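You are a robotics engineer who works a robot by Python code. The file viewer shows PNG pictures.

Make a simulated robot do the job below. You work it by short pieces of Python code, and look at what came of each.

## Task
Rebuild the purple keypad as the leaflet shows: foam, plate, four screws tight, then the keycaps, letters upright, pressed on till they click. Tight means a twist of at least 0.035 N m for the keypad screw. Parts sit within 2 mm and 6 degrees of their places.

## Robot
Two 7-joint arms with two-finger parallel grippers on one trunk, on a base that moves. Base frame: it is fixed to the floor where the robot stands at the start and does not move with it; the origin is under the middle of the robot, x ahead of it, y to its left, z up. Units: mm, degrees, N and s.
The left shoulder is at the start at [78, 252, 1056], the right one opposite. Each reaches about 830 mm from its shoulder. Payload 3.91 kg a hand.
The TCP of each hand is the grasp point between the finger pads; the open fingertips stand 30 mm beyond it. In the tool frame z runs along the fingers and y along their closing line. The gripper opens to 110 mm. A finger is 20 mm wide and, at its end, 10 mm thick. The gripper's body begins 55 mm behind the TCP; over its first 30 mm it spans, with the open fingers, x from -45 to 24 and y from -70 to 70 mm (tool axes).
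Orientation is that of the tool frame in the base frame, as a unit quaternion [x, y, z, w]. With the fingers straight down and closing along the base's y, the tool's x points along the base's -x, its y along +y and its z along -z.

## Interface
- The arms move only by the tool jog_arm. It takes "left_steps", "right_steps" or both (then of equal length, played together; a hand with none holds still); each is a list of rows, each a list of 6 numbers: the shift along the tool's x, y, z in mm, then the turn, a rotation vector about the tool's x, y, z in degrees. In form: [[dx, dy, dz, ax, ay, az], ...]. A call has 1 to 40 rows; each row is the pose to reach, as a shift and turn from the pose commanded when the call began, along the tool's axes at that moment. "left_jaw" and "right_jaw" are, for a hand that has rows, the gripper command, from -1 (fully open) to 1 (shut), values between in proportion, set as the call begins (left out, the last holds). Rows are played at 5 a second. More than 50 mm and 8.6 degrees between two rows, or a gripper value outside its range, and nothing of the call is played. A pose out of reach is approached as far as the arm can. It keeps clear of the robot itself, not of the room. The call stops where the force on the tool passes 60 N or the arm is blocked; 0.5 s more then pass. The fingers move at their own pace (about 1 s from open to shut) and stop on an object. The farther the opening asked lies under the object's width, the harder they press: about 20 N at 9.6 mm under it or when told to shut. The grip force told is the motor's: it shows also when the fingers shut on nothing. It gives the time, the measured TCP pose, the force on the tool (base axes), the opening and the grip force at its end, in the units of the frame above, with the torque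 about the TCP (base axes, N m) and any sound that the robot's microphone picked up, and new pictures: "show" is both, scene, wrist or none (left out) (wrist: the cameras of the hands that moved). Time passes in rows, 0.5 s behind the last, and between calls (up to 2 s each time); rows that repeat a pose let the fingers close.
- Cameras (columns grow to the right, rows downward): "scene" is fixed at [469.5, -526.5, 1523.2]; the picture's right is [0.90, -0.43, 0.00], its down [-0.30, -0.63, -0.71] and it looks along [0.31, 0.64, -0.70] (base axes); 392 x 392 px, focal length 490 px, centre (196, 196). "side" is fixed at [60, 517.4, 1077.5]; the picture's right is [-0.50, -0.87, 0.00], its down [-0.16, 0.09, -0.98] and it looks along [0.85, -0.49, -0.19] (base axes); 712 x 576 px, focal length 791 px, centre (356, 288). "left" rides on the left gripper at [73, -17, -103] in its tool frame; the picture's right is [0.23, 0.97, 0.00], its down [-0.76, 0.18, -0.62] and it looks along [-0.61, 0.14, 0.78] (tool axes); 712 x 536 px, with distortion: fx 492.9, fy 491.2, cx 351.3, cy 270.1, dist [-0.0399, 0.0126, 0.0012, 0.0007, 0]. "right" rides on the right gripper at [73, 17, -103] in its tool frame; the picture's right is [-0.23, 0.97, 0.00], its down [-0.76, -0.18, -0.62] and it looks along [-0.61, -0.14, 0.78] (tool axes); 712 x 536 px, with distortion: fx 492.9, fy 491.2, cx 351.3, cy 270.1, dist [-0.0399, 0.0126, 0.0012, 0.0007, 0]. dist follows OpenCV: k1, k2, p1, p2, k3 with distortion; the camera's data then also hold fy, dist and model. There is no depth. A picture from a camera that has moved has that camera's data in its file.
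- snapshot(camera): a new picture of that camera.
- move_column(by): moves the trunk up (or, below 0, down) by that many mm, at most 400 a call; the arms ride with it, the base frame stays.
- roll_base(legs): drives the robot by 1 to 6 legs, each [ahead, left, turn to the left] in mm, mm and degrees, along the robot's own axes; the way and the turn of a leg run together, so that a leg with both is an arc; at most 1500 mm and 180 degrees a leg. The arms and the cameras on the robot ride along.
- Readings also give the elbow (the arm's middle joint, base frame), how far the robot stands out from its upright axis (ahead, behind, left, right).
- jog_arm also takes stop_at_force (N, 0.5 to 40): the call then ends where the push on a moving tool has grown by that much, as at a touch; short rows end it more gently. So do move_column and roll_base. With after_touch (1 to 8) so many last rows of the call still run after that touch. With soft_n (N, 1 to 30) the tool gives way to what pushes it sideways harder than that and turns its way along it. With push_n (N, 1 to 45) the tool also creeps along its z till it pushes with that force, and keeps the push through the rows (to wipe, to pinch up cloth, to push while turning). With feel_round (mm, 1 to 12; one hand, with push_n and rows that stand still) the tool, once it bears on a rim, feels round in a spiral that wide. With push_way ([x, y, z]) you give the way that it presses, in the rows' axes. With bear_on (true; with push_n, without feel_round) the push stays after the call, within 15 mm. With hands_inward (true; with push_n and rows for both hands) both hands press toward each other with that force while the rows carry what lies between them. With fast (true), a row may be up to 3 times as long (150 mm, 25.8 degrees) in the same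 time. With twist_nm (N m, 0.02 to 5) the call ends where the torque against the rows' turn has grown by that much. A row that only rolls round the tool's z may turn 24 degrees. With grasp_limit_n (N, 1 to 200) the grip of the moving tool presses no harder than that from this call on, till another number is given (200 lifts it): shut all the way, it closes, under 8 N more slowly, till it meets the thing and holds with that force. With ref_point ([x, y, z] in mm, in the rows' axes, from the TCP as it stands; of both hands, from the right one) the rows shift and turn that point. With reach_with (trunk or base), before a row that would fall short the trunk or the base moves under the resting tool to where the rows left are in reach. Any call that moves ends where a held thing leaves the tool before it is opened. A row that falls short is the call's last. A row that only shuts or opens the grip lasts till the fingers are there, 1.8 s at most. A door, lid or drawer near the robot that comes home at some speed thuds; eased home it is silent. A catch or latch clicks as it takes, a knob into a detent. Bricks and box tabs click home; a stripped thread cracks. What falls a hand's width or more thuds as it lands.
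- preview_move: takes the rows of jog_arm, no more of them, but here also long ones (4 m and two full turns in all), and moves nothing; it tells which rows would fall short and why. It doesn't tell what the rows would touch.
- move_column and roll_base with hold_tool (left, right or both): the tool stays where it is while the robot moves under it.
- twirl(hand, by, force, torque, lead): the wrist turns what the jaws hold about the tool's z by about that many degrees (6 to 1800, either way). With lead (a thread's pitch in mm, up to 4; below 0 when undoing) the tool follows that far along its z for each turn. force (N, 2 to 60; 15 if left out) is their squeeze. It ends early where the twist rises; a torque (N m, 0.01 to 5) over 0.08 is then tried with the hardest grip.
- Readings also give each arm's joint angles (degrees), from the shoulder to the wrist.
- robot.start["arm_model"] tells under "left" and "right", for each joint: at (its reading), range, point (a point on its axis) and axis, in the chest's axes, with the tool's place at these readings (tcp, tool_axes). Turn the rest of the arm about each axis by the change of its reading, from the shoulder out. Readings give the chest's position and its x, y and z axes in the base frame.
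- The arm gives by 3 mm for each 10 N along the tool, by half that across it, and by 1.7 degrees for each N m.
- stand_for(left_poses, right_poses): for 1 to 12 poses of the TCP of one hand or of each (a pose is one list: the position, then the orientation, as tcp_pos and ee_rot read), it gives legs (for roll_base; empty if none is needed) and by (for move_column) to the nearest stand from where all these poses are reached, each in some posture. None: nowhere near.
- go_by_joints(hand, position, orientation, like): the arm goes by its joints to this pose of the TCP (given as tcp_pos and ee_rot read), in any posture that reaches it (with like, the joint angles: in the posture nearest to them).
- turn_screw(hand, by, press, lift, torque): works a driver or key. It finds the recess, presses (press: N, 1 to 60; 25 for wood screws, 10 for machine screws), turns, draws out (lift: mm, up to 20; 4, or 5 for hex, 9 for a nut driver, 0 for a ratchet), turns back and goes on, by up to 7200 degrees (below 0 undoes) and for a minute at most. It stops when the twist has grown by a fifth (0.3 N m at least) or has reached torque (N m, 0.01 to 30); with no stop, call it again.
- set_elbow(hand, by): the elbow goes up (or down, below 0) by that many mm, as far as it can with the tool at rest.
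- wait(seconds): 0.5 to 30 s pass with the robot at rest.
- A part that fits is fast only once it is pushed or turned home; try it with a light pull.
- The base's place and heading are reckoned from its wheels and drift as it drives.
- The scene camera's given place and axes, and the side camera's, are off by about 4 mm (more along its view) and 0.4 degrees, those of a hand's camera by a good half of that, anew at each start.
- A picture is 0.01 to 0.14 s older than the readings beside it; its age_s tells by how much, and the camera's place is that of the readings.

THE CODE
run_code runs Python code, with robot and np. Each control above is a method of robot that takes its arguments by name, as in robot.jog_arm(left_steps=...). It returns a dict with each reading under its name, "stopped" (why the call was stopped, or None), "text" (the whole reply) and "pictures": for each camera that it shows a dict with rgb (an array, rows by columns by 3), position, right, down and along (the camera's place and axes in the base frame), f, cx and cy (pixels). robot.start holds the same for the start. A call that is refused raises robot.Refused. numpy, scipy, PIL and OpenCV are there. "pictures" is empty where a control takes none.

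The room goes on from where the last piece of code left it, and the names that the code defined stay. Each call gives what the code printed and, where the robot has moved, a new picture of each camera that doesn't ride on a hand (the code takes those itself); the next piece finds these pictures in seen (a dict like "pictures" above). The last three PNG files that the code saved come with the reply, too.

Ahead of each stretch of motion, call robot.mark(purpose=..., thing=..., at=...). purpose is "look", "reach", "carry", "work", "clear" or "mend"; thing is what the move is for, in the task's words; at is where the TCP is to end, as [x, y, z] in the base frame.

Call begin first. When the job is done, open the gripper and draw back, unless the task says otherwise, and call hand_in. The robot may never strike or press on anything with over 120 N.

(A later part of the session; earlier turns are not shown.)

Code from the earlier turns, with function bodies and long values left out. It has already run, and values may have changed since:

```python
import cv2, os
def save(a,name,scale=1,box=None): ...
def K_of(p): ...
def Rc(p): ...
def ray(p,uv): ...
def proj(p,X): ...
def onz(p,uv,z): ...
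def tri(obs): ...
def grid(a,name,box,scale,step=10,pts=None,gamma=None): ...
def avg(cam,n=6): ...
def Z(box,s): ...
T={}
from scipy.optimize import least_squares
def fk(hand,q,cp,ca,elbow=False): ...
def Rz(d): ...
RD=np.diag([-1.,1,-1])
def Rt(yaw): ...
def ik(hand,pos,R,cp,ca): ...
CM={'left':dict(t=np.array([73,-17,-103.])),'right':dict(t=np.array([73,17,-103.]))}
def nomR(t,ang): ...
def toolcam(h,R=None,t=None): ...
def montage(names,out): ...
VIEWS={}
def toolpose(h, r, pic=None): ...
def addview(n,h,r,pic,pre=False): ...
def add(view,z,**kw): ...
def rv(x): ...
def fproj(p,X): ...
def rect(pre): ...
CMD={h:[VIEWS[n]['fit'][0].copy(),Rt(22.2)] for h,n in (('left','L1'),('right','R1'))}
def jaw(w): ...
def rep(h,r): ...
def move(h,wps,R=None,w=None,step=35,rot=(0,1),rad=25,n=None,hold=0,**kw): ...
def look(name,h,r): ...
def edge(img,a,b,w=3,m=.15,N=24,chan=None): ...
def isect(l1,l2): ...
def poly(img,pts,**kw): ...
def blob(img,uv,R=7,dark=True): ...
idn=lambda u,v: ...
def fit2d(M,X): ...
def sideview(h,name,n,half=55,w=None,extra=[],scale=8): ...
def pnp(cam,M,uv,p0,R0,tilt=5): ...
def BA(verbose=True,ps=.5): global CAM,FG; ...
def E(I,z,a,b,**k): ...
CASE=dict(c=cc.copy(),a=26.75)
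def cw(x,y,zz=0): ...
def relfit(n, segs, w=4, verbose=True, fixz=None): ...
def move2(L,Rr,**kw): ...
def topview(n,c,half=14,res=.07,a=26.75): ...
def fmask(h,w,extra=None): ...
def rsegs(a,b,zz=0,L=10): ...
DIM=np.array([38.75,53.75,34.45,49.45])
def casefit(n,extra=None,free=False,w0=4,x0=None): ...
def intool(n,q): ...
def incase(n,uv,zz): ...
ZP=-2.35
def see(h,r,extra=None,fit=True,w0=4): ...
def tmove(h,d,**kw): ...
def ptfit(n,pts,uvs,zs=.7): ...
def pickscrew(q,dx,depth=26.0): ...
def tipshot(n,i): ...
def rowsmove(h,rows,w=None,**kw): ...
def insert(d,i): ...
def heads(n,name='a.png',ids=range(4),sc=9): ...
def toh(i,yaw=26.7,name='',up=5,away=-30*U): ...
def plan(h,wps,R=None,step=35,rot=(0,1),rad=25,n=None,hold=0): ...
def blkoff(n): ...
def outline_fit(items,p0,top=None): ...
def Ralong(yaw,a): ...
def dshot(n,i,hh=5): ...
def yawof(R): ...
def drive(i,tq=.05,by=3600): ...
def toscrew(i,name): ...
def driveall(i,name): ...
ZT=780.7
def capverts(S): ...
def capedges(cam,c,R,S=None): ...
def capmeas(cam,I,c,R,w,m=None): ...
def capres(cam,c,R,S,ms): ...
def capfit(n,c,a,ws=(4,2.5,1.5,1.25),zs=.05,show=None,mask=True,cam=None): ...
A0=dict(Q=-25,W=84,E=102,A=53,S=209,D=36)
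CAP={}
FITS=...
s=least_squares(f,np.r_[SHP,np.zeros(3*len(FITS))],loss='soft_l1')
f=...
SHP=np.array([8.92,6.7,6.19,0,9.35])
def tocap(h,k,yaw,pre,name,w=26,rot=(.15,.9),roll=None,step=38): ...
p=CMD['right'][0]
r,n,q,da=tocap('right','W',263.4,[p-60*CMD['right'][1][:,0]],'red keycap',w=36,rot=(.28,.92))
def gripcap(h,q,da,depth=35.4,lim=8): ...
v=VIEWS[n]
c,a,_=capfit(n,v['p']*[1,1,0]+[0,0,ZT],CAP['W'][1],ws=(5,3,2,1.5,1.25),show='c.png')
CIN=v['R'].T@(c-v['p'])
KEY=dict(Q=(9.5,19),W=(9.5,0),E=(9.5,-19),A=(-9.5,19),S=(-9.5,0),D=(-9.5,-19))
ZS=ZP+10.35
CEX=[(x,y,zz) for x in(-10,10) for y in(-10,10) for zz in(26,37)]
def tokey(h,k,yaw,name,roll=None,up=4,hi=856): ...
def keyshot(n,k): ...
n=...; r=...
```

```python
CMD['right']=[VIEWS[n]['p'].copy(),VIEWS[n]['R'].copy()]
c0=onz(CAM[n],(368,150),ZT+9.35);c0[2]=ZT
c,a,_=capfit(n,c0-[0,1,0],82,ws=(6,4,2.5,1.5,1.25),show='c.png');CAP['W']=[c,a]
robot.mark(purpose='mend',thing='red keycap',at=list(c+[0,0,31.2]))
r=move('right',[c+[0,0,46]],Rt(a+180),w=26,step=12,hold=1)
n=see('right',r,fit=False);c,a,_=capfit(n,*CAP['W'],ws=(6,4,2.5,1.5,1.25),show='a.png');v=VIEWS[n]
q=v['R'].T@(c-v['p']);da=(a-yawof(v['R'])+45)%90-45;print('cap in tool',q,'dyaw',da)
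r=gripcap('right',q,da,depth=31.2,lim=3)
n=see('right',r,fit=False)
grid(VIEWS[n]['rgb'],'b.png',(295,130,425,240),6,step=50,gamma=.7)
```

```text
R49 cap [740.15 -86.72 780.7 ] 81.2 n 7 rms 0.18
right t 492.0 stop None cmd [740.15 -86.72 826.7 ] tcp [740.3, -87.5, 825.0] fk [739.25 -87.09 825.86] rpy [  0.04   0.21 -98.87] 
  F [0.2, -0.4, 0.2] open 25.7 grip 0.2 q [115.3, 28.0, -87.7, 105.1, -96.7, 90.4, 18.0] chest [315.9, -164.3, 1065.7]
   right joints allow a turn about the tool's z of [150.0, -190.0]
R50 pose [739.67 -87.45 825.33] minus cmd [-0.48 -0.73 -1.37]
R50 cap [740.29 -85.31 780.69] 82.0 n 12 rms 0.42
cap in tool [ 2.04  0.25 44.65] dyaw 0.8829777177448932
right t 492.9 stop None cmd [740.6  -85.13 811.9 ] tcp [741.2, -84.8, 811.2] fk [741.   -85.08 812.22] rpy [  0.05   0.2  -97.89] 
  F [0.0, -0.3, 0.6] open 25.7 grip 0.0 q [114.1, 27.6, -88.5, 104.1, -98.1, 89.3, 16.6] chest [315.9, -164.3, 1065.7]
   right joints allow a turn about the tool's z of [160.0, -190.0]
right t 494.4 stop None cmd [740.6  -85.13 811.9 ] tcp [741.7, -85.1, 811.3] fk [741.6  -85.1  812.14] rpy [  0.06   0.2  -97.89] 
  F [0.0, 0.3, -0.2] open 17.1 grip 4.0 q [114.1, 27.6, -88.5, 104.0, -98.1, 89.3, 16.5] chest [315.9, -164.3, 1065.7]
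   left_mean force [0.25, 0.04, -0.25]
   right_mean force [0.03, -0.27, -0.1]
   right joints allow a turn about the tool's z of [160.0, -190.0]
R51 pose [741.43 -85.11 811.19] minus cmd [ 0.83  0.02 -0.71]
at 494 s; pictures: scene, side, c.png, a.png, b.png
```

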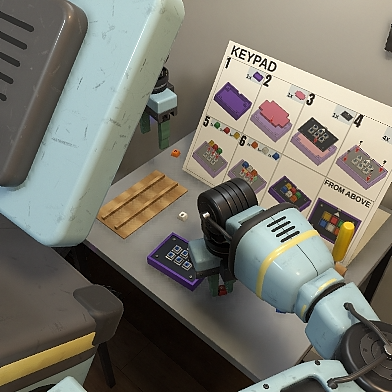

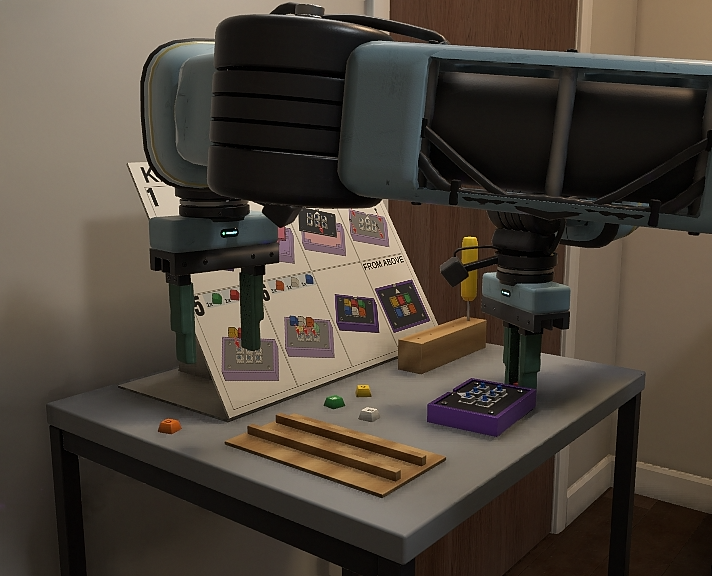

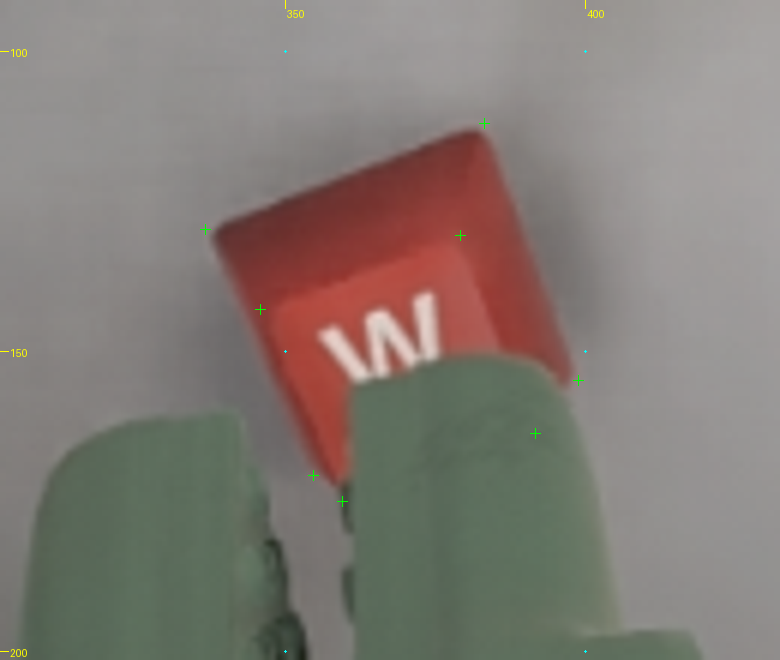

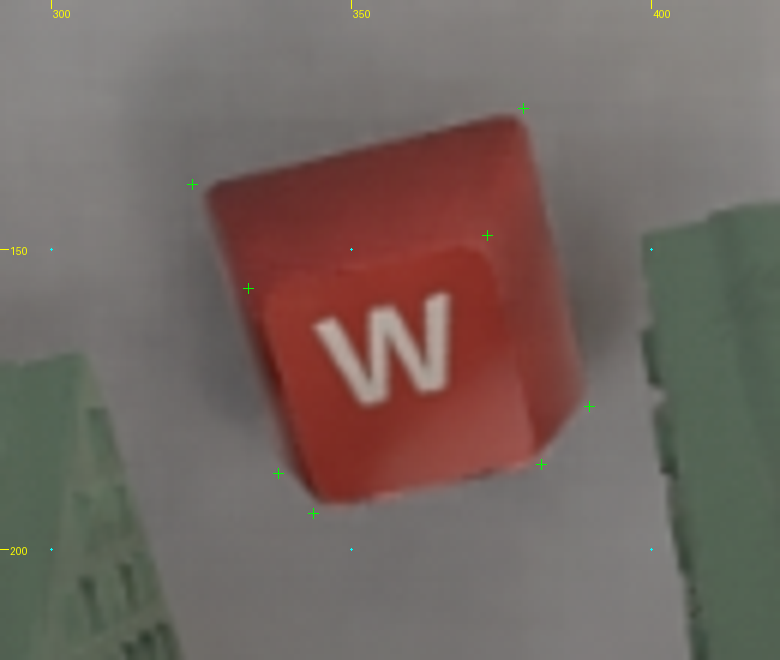

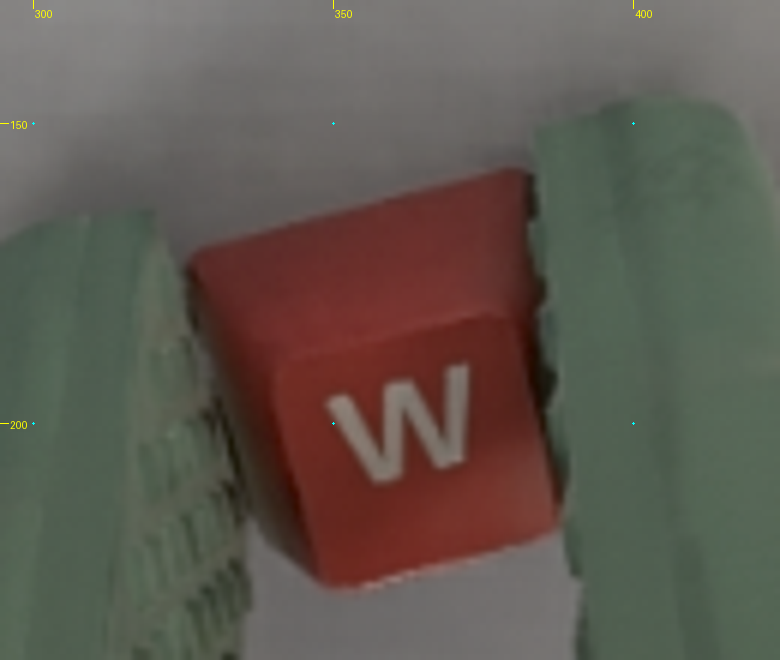

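```python
def heldfit(n,x0=None,name='a.png',ws=(5,3,2,1.5,1.25),z0=31.2,zs=1.):
    v=VIEWS[n];h=v['h'];cam=toolcam(h);I=v['rgb'];x=np.zeros(6) if x0 is None else x0.copy();R0=RD@Rz(v.get('rel',0))
    m=cv2.erode(fmask(h,v['r'][h+'_opening']),np.ones((9,9),np.uint8))
    P=lambda x:(np.array([0,0,z0])+x[:3],rv(x[3:])@R0)
    for w in ws:
        ms=capmeas(cam,I,*P(x),w,m)
        s=least_squares(lambda x:np.r_[capres(cam,*P(x),SHP,ms)/.3,x[0]/3,x[1]/.3,x[2]/zs,x[3]/15,x[4]/3,x[5]/2],x,loss='soft_l1');x=s.x
    print(n,'held',P(x)[0],'tilt',x[3:],'n',len(ms),'rms',round(np.sqrt(np.mean(s.fun[:-6]**2))*.3,2))
    c,R=P(x);grid(I,name,(295,130,425,240),6,step=50,pts=proj(cam,c+capverts(SHP)@R.T),gamma=.7);return c,x
c,x=heldfit(n,name='b.png')
r=tmove('right',[0,0,-5],n=2)
n=see('right',r,fit=False);c,x=heldfit(n,x)
```

```text
R51 held [-0.68 -0.01 29.42] tilt [6.09 0.82 7.63] n 7 rms 0.25
right t 495.1 stop None cmd [740.6  -85.13 816.9 ] tcp [742.9, -85.9, 817.2] fk [741.06 -84.63 817.44] rpy [  0.03   0.24 -97.87] 
  F [0.5, 0.2, 0.7] open 17.1 grip 4.5 q [114.5, 27.6, -88.1, 104.2, -97.6, 89.7, 16.6] chest [315.9, -164.3, 1065.7]
   right joints allow a turn about the tool's z of [160.0, -190.0]
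R52 pose [741.72 -85.09 816.54] minus cmd [ 1.12  0.04 -0.36]
R52 held [-1.85  0.   31.11] tilt [ 5.43  1.97 -0.27] n 6 rms 0.04
at 495 s; pictures: scene, side, b.png, a.png
```

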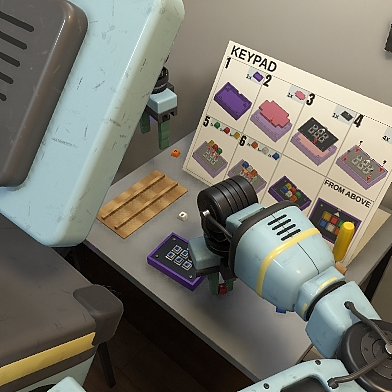

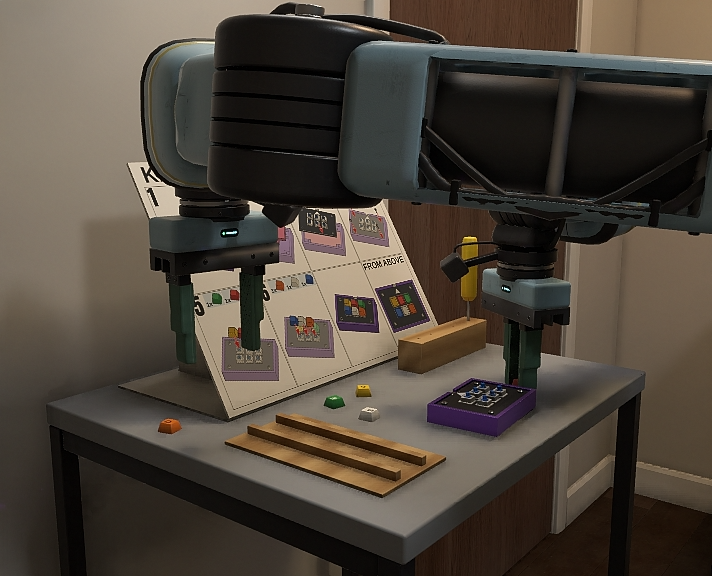

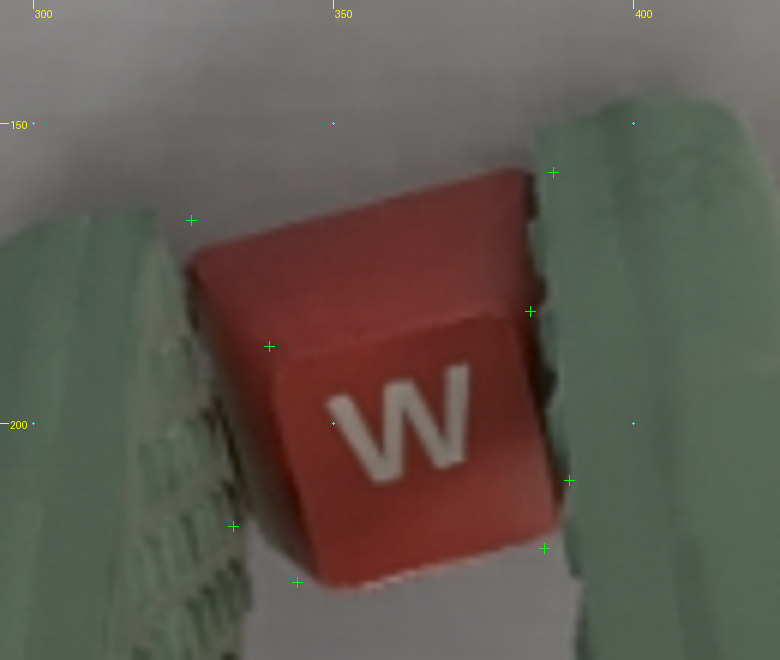

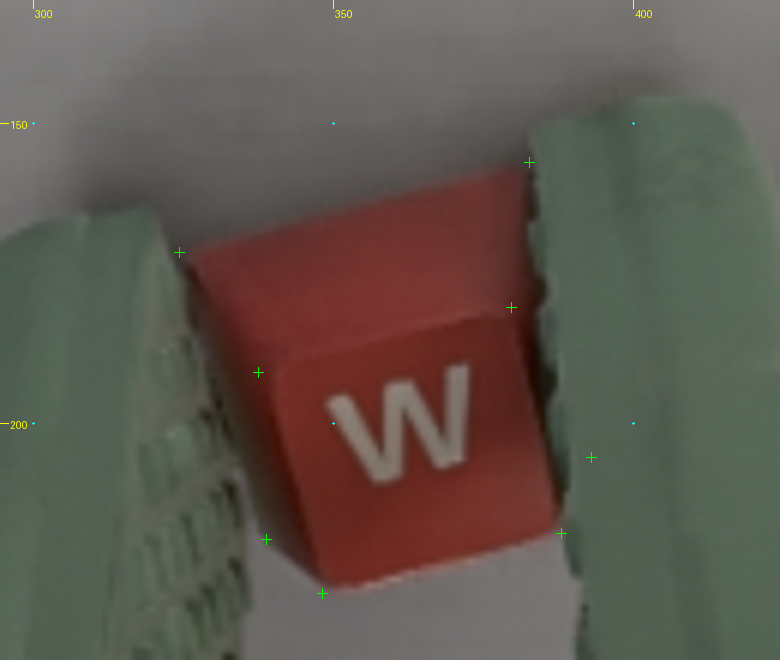

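```python
CIN=c.copy();CT=x[3:].copy();CT[1]*=.5
def tokey(h,k,yaw,name,roll=None,up=4,hi=850):
    R=Rt(yaw)@rv(CT).T;g=cw(*KEY[k],ZS+up)-R@CIN;p=CMD[h][0]
    robot.mark(purpose='carry',thing=name,at=list(g-[0,0,up+2]))
    r=move(h,[[p[0],p[1],hi],[g[0],g[1],hi+8],g],R if roll is None else roll,step=30,rad=12,rot=(.15,.9),hold=3)
    n=see(h,r,extra=CEX);return r,n
r,n=tokey('right','W',208.1,'red keycap');print('stem',intool(n,[*KEY['W'],ZS]));c,x=heldfit(n,x,name='c.png');keyshot(n,'W')
```

```text
right t 497.6 stop None cmd [711.3    7.23 843.58] tcp [711.7, 7.9, 842.4] fk [710.64   7.72 842.17] rpy [   5.47   -0.92 -152.  ] 
  F [-0.3, -0.5, -0.2] open 17.1 grip 4.1 q [117.8, 8.1, -87.9, 88.3, -95.5, 96.8, 74.2] chest [315.9, -164.3, 1065.5]
   left_mean force [0.17, 0.22, 0.31]
   right_mean force [0.23, -0.12, -0.11]
   right joints allow a turn about the tool's z of [100.0, -240.0]
R53 pose [710.76   7.81 841.6 ] minus cmd [-0.54  0.58 -1.97]
R53 case shift [ 0.7   0.26 -0.33 -0.08] n 38 rms 0.40472338225851273
  true-cmd (tool axes) [-0.92 -1.02  1.57]
stem [-0.91  0.62 33.52]
R53 held [-0.57  0.01 28.87] tilt [ 5.36  2.23 -0.33] n 6 rms 0.1
at 498 s; pictures: scene, side, c.png, a.png, b.png
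```

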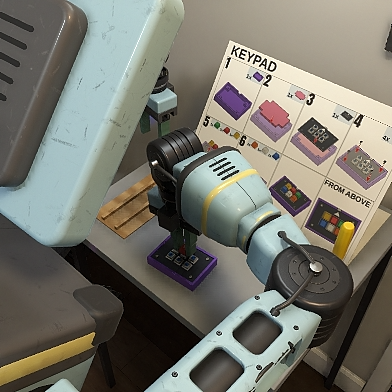

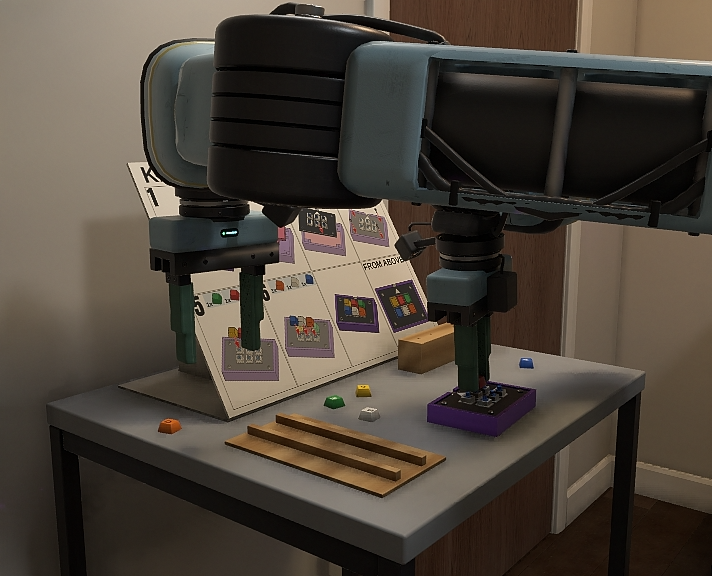

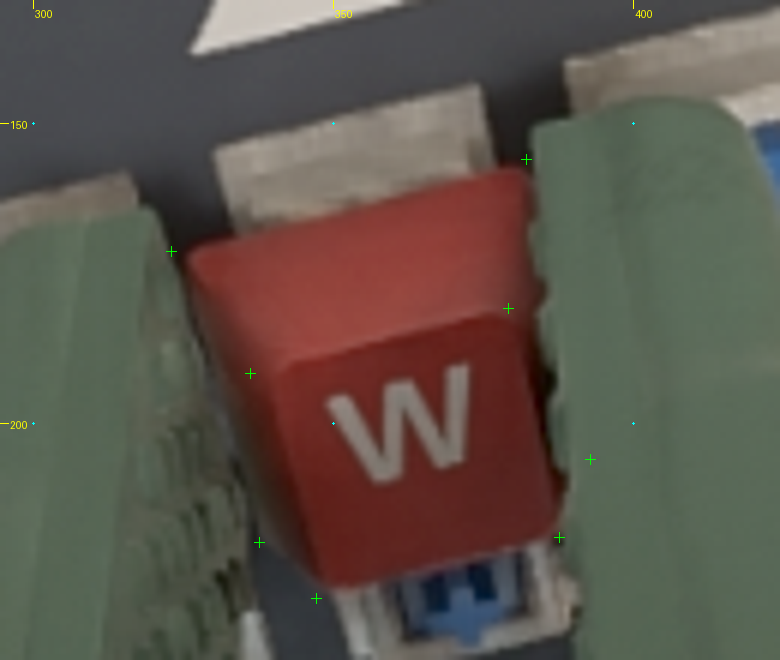

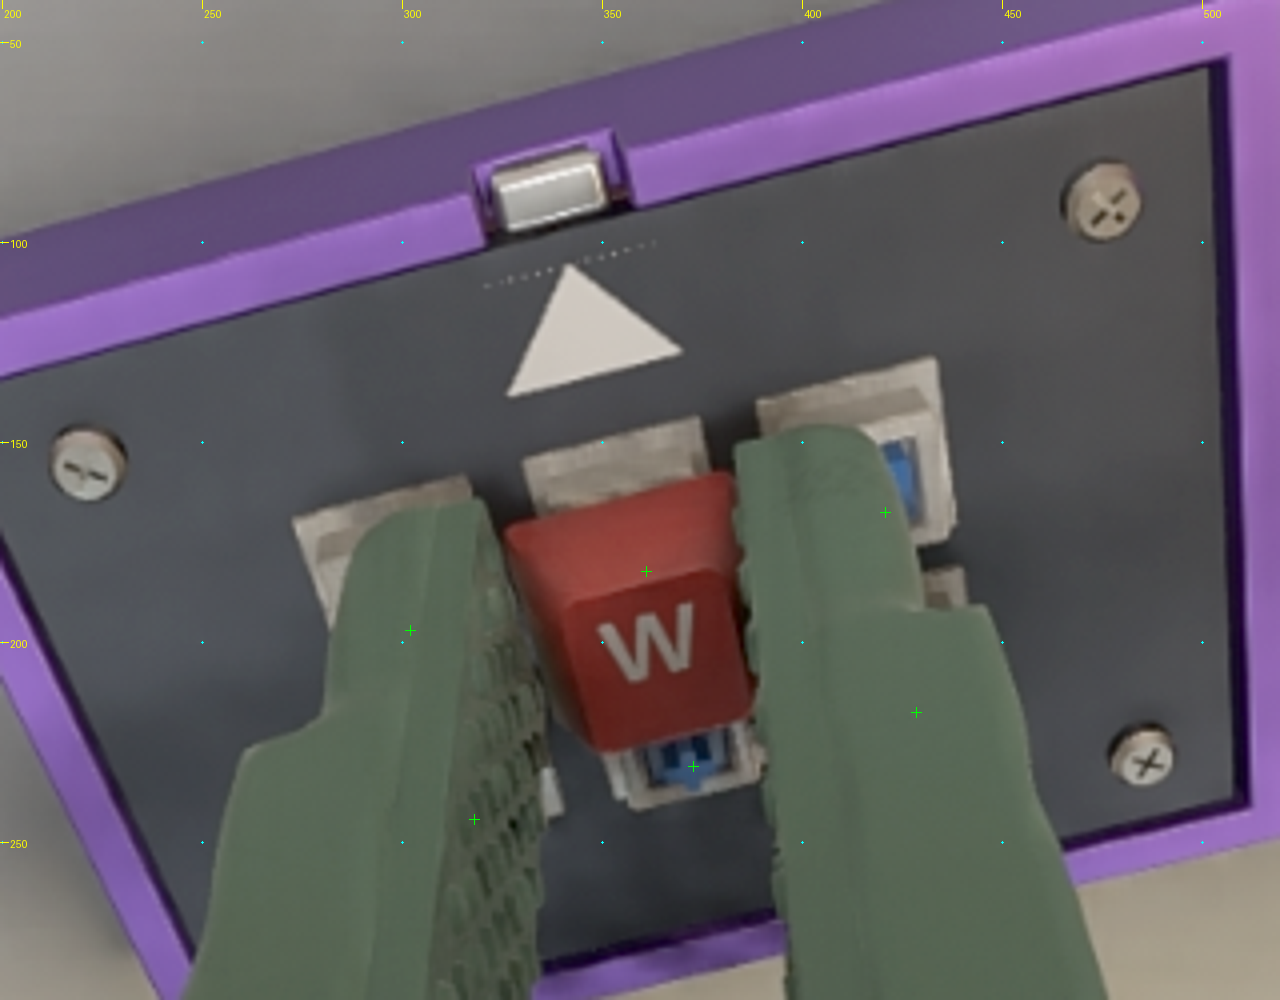

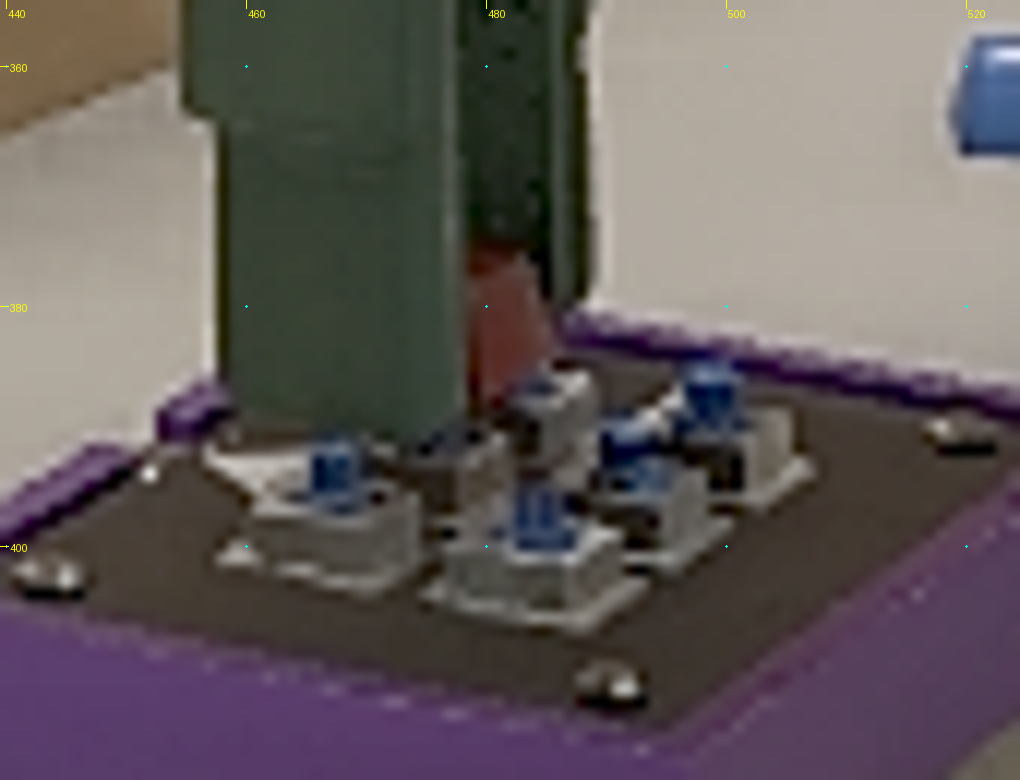

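```python
zz=Z((200,40),4)
def platefit(n,pts,uvs):
    v=VIEWS[n];cam=v['cam'];W=lambda q,x:CASE['c']+x[:3]+Rz(CASE['a']+x[3])@np.array(q,float)
    s=least_squares(lambda x:np.r_[np.concatenate([fproj(cam,W(q,x))-u for q,u in zip(pts,uvs)])/.3,x[2],x[3]],np.zeros(4));print(s.x,s.fun*.3)
    v['case']=(CASE['c']+s.x[:3],CASE['a']+s.x[3])
pts=[(16.7,y,ZP) for y in(26.15,11.85,7.15,-7.15,-11.85,-26.15)]+[(26,40,ZP+2.3),(26,-40,ZP+2.3),(-26,-40,ZP+2.3),(-9.5,0,ZS)]
platefit(n,pts,[zz(*p) for p in [(292,520),(467,475),(522,460),(699,416),(755,400),(937,355),(87,472),(1107,210),(1147,763),(693,772)]])
print([incase(n,zz(*p),ZP+.1) for p in [(568,262),(506,398),(685,351)]])
CIN=np.array([-1.2,0,30.0])
def off(n,k):
    v=VIEWS[n];c,a=v['case'];d=c+Rz(a)@np.array([*KEY[k],ZS])-(v['p']+v['R']@CIN);e=v['p']-(c-CASE['c'])-v['cmd'][0]
    print('stem-cap (base)',d,'true-cmd',e,'yaw err',round((yawof(v['R']@rv(CT))-a+45)%90-45,2));return d
d=off(n,'W')
```

```text
[ 0.48  0.38  0.33 -0.02] [ 0.78 -0.21  0.02 -0.04  0.52  0.06 -0.02 -0.09  0.45  0.24 -0.75  0.31 -0.81  0.16  0.16 -0.46 -0.33 -0.04 -0.04  0.09  0.1  -0.  ]
[array([31.47, -0.01, -2.25]), array([22.22,  7.2 , -2.25]), array([22.3 , -7.14, -2.25])]
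stem-cap (base) [ 0.43 -0.6  -2.8 ] true-cmd [-1.02  0.2  -2.3 ] yaw err 0.24
at 498 s; pictures: none, as the robot has not moved
```

```python
ARW=[(31.5,0,ZP+.1),(22.25,7.17,ZP+.1),(22.25,-7.17,ZP+.1)]
def keyfit(n,w0=5):
    # case pose from the rim's edges, the arrow and the outer edges of the switch flanges
    v=VIEWS[n];h=v['h'];cam=toolcam(h,v['R']@CM[h]['R'],v['p']+v['R']@CM[h]['t']);v['cam']=cam;I=v['rgb'];m=fmask(h,v['r'][h+'_opening'],CEX)
    W=lambda q,x:CASE['c']+x[:3]+Rz(CASE['a']+x[3])@np.array(q,float)
    x=np.zeros(4);cc=Rz(-CASE['a'])@(cam['position']-CASE['c'])
    for k in KEY:
        P=[W([KEY[k][0]+i*(9.5 if k in ON else 6),KEY[k][1]+j*(9.5 if k in ON else 6),ZP+hh],x) for i in(-1,1) for j in(-1,1) for hh in((4,17) if k in ON else(5,8))]
        cv2.fillConvexPoly(m,cv2.convexHull(proj(cam,P).astype(np.int32)),1)
    def ok(q):
        u=fproj(cam,q);return 0<=u[0]<711 and 0<=u[1]<535 and not m[int(u[1]),int(u[0])]
    def sil(s,outer):
        a,b=np.array(s);ax=0 if a[0]==b[0] else 1;beyond=np.sign(a[ax])*(cc[ax]-a[ax])
        return beyond<-2 if outer else (beyond>2 or beyond<-45)
    S=[s for s in rsegs(*DIM[:2]) if sil(s,True)]+[s for s in rsegs(*DIM[2:]) if sil(s,False)]
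    A=np.array(ARW);S2=[(A[i]+(A[i-1]-A[i])*t,A[i]+(A[i-1]-A[i])*(t+.35)) for i in range(3) for t in(.15,.5)]
    for it,ww in enumerate((w0,2.5,1.5,1.25)):
        SS=[s for s in (S+S2*2) if ok(W(s[0],x)) and ok(W(s[1],x))]
        L=[edge(I,fproj(cam,W(a,x)),fproj(cam,W(b,x)),w=ww,m=0,N=8) for a,b in SS]
        f=lambda x:np.r_[[np.dot(fproj(cam,W(np.mean(s,0),x))-l[0],[-l[1][1],l[1][0]])/.3 for s,l in zip(SS,L)],x[2]/.7,x[3]]
        s=least_squares(f,x,loss='soft_l1');x=s.x
    v['case']=(CASE['c']+x[:3],CASE['a']+x[3]);print(n,'keyfit',x,'n',len(SS),'rms',round(np.sqrt(np.mean(s.fun[:-2]**2))*.3,2));return x
ON=[]
keyfit(n)
def seek(h,r,k):
    n=see(h,r,fit=False);keyfit(n);return n,off(n,k)
r=move('right',[CMD['right'][0]+[.25,-.6,-2.3]],n=1,hold=1)
n,d=seek('right',r,'W');keyshot(n,'W')
```

```text
R53 keyfit [ 0.5   0.21 -0.22 -0.01] n 42 rms 0.56
right t 498.1 stop None cmd [711.55   6.63 841.28] tcp [712.2, 6.9, 839.7] fk [711.7    6.18 840.09] rpy [   5.44   -0.9  -152.04] 
  F [1.0, -0.4, 0.1] open 17.1 grip 3.9 q [117.6, 8.4, -88.0, 88.5, -95.7, 96.6, 74.2] chest [316.0, -164.4, 1065.5]
   right joints allow a turn about the tool's z of [100.0, -240.0]
R54 pose [711.24   6.7  839.33] minus cmd [-0.31  0.07 -1.94]
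R54 keyfit [ 0.38  0.68 -0.8  -0.09] n 42 rms 0.55
stem-cap (base) [-0.13  0.78 -1.66] true-cmd [-0.7  -0.61 -1.14] yaw err 0.26
at 498 s; pictures: scene, side, a.png, b.png
```

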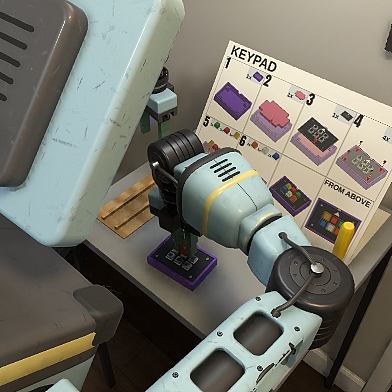

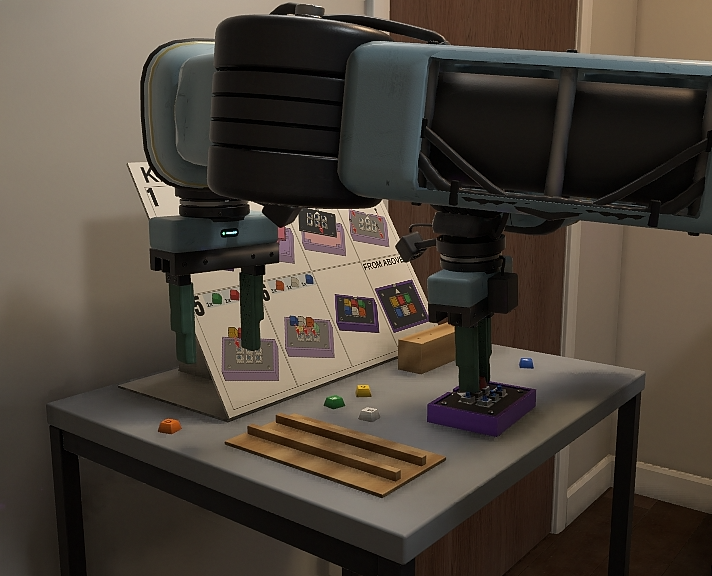

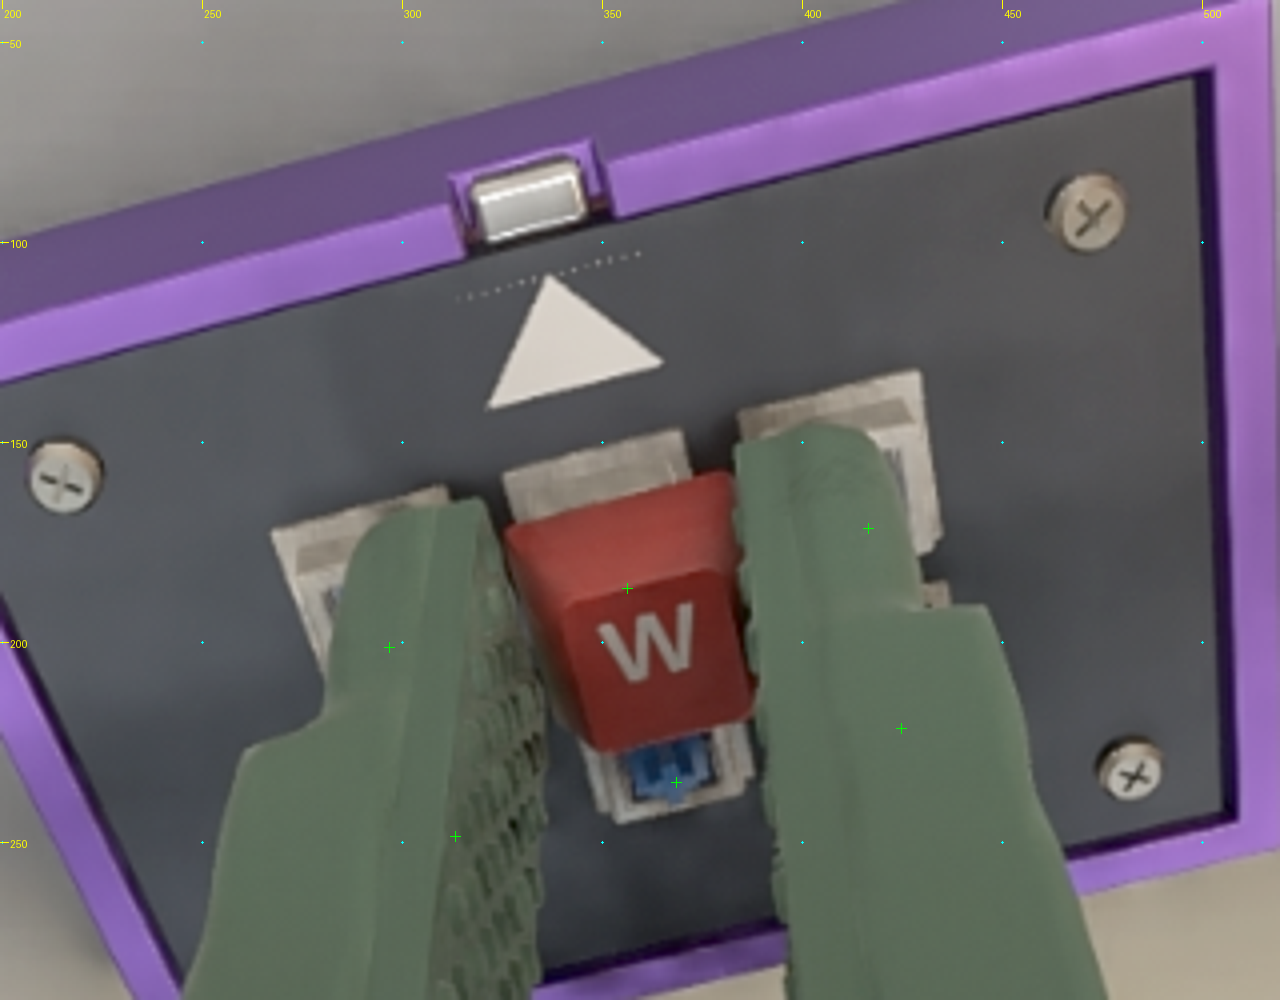

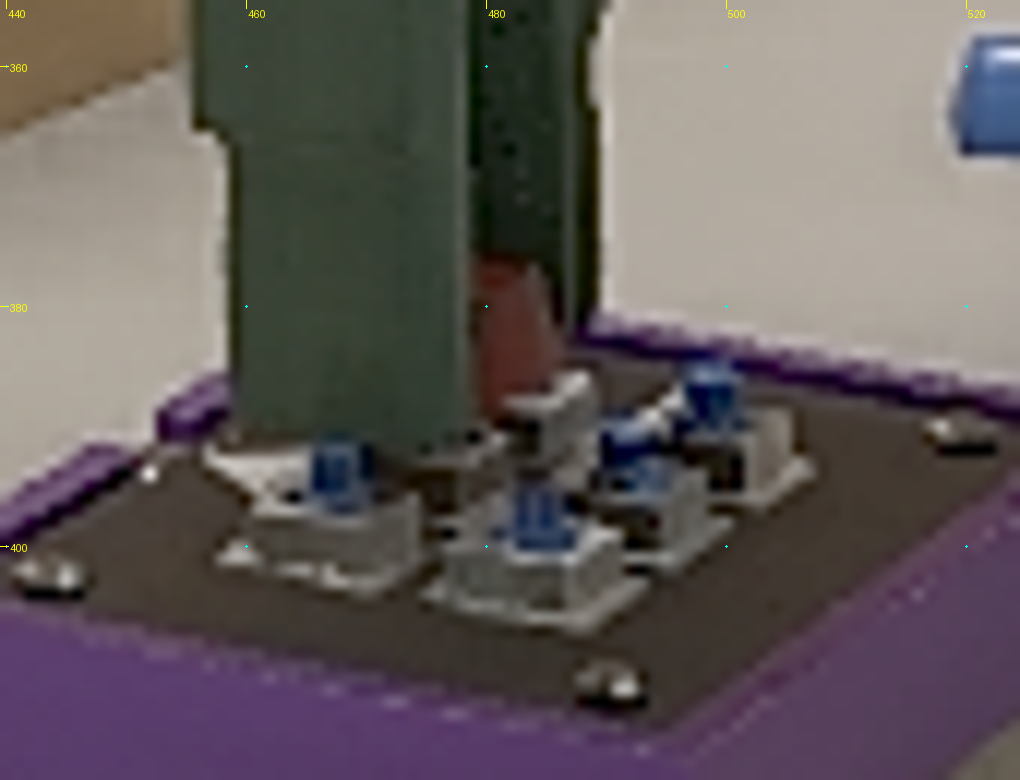

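```python
p=CMD['right'][0]+[-.1,.7,0]
r=move('right',[p+[0,0,-.3],p+[0,0,-3.5]],n=4,rad=.3,hold=2)
n,d=seek('right',r,'W');keyshot(n,'W');c,x=heldfit(n,x,name='c.png')
```

```text
right t 499.4 stop None cmd [711.45   7.33 837.78] tcp [712.7, 7.3, 838.6] fk [711.95   7.15 838.21] rpy [   5.67   -0.92 -151.99] 
  F [1.4, -2.6, -0.3] open 17.1 grip 4.2 q [117.5, 8.1, -88.2, 88.1, -95.9, 96.6, 74.0] chest [316.0, -164.5, 1065.5]
   left_mean force [-0.36, 0.45, 0.04]
   right_mean force [0.65, -2.65, 0.54]
   right joints allow a turn about the tool's z of [100.0, -240.0]
R55 pose [711.75   6.88 838.11] minus cmd [ 0.3  -0.46  0.33]
R55 keyfit [ 0.34  0.55  0.35 -0.09] n 42 rms 0.55
stem-cap (base) [-0.74  0.59  0.71] true-cmd [-0.04 -1.01 -0.02] yaw err 0.31
R55 held [-1.22  0.1  29.63] tilt [7.34 1.15 0.01] n 8 rms 0.09
at 499 s; pictures: scene, side, a.png, b.png, c.png
```

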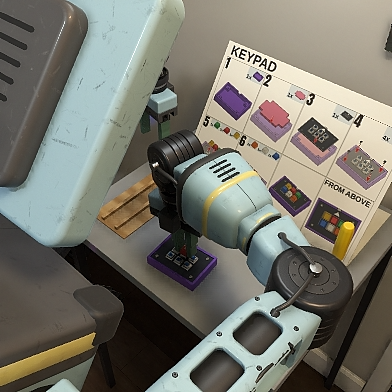

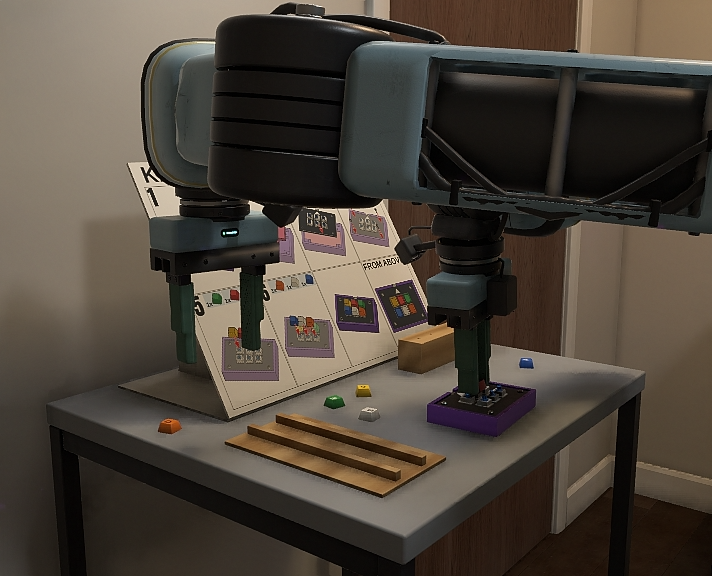

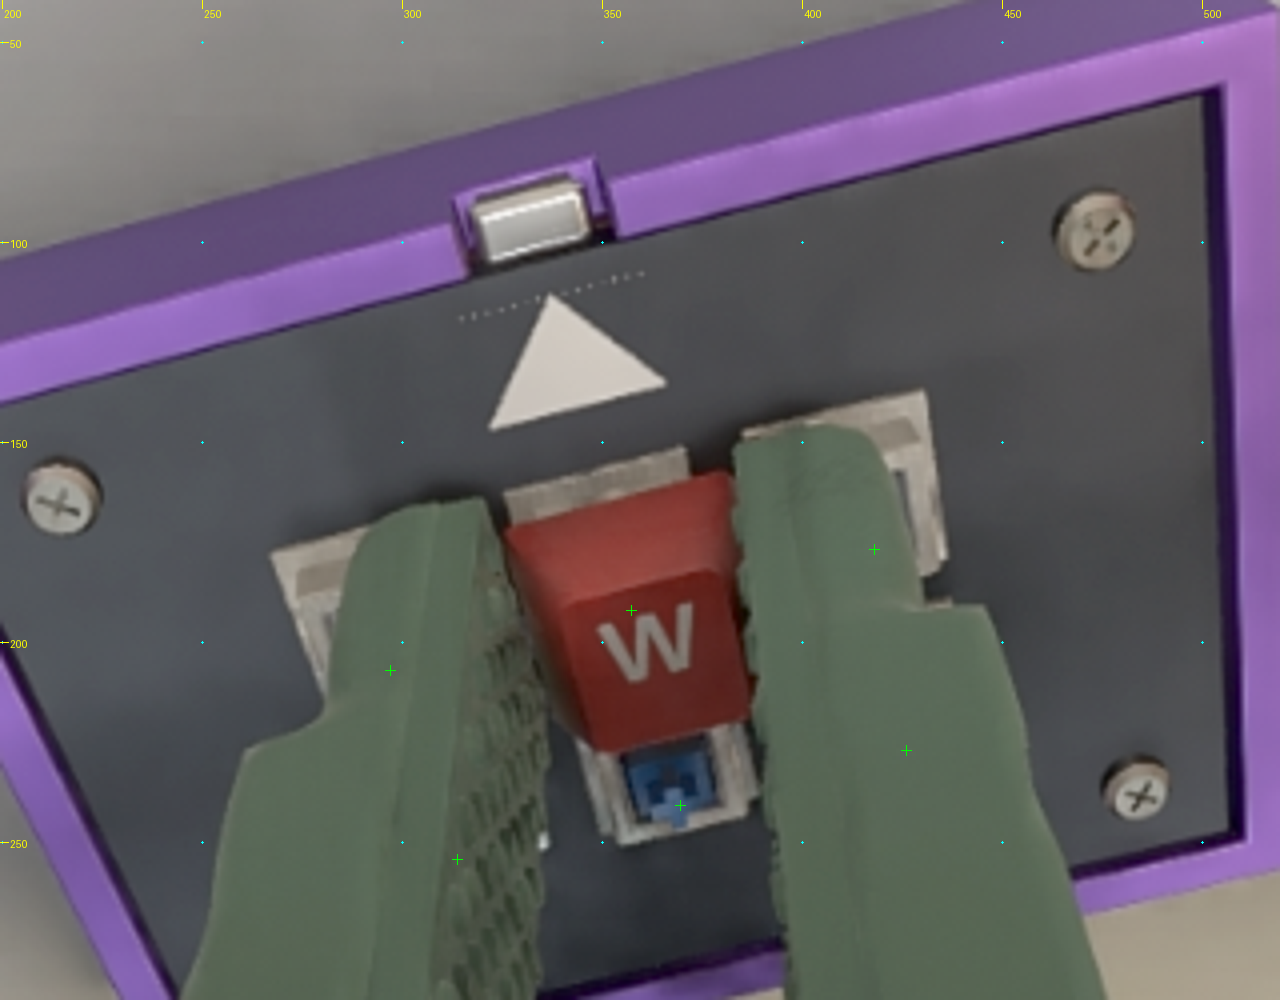

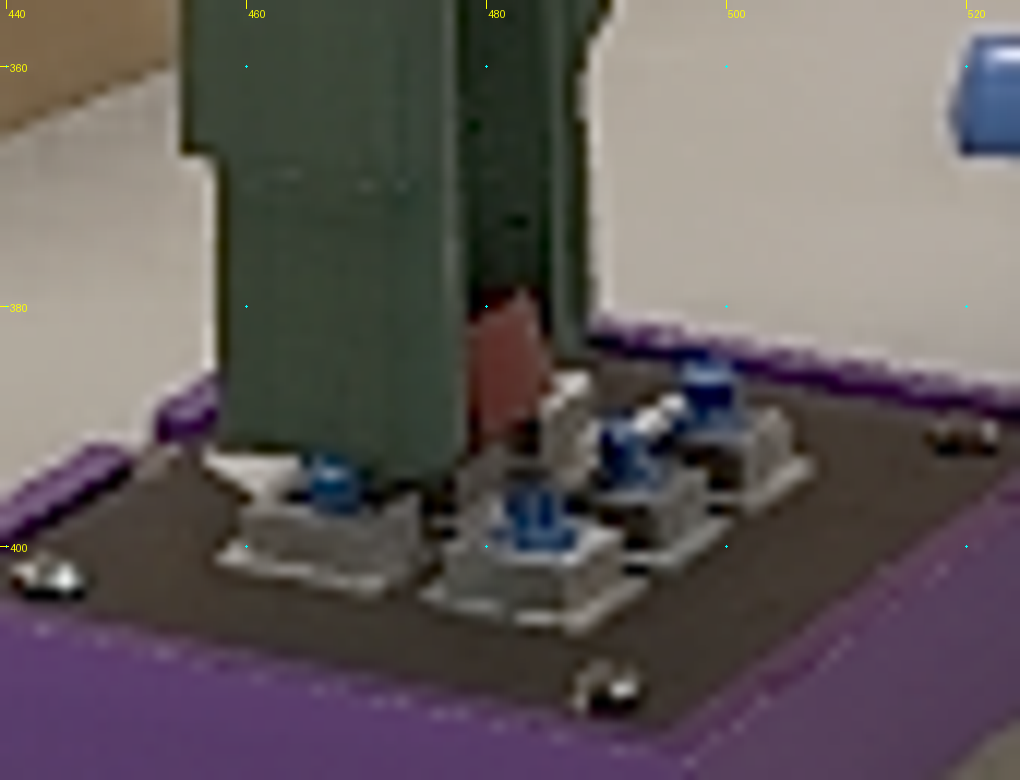

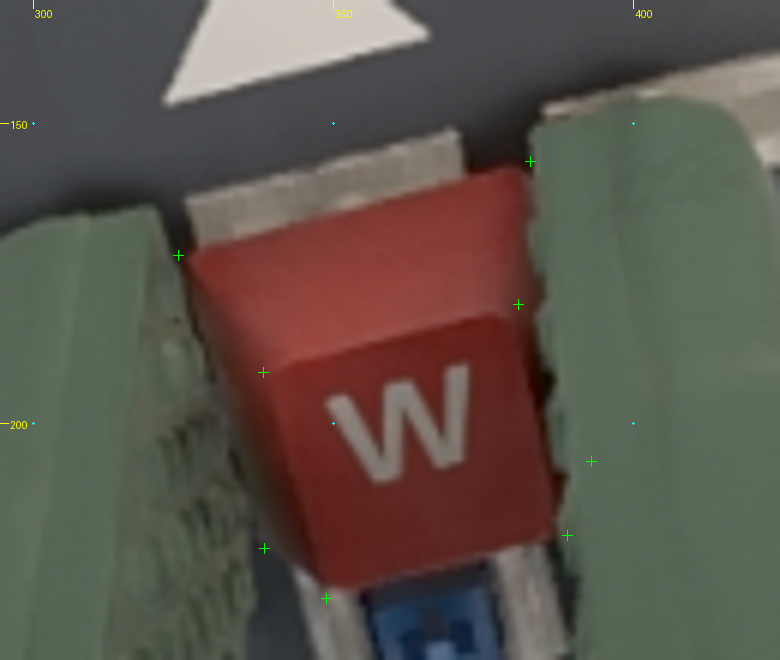

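```python
robot.mark(purpose='mend',thing='red keycap',at=list(CMD['right'][0]+[-.4,0,1.7]))
r=move('right',[CMD['right'][0]+[-.45,-.1,1.7]],n=1,hold=1)
n,d=seek('right',r,'W');keyshot(n,'W')
# calibrate the arrow's corners on the plate
for n_ in ['R53','R54','R55',n]:
    v=VIEWS[n_];q=poly(v['rgb'],[fproj(toolcam('right'),intool(n_,a)) for a in ARW],w=2);print([incase(n_,u,ZP+.1)[:2] for u in q])
```

```text
right t 500.1 stop None cmd [711.     7.23 839.48] tcp [712.8, 5.8, 839.8] fk [711.92   6.84 840.03] rpy [   5.51   -0.87 -152.1 ] 
  F [1.6, -1.0, 0.6] open 17.1 grip 3.6 q [117.6, 8.3, -88.0, 88.4, -95.8, 96.6, 74.2] chest [316.1, -164.4, 1065.5]
   right joints allow a turn about the tool's z of [100.0, -240.0]
R56 pose [712.11   6.29 839.77] minus cmd [ 1.1  -0.95  0.29]
R56 keyfit [ 0.6   0.24  1.05 -0.18] n 42 rms 0.55
stem-cap (base) [-0.8   0.76 -0.24] true-cmd [ 0.51 -1.19 -0.76] yaw err 0.29
[array([31.26,  0.18]), array([22.04,  7.33]), array([22.03, -6.95])]
[array([31.23,  0.18]), array([22.05,  7.33]), array([22.02, -6.94])]
[array([31.23,  0.18]), array([22.02,  7.35]), array([22.03, -6.91])]
[array([31.23,  0.19]), array([22.04,  7.31]), array([22.  , -6.94])]
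at 500 s; pictures: scene, side, a.png, b.png
```

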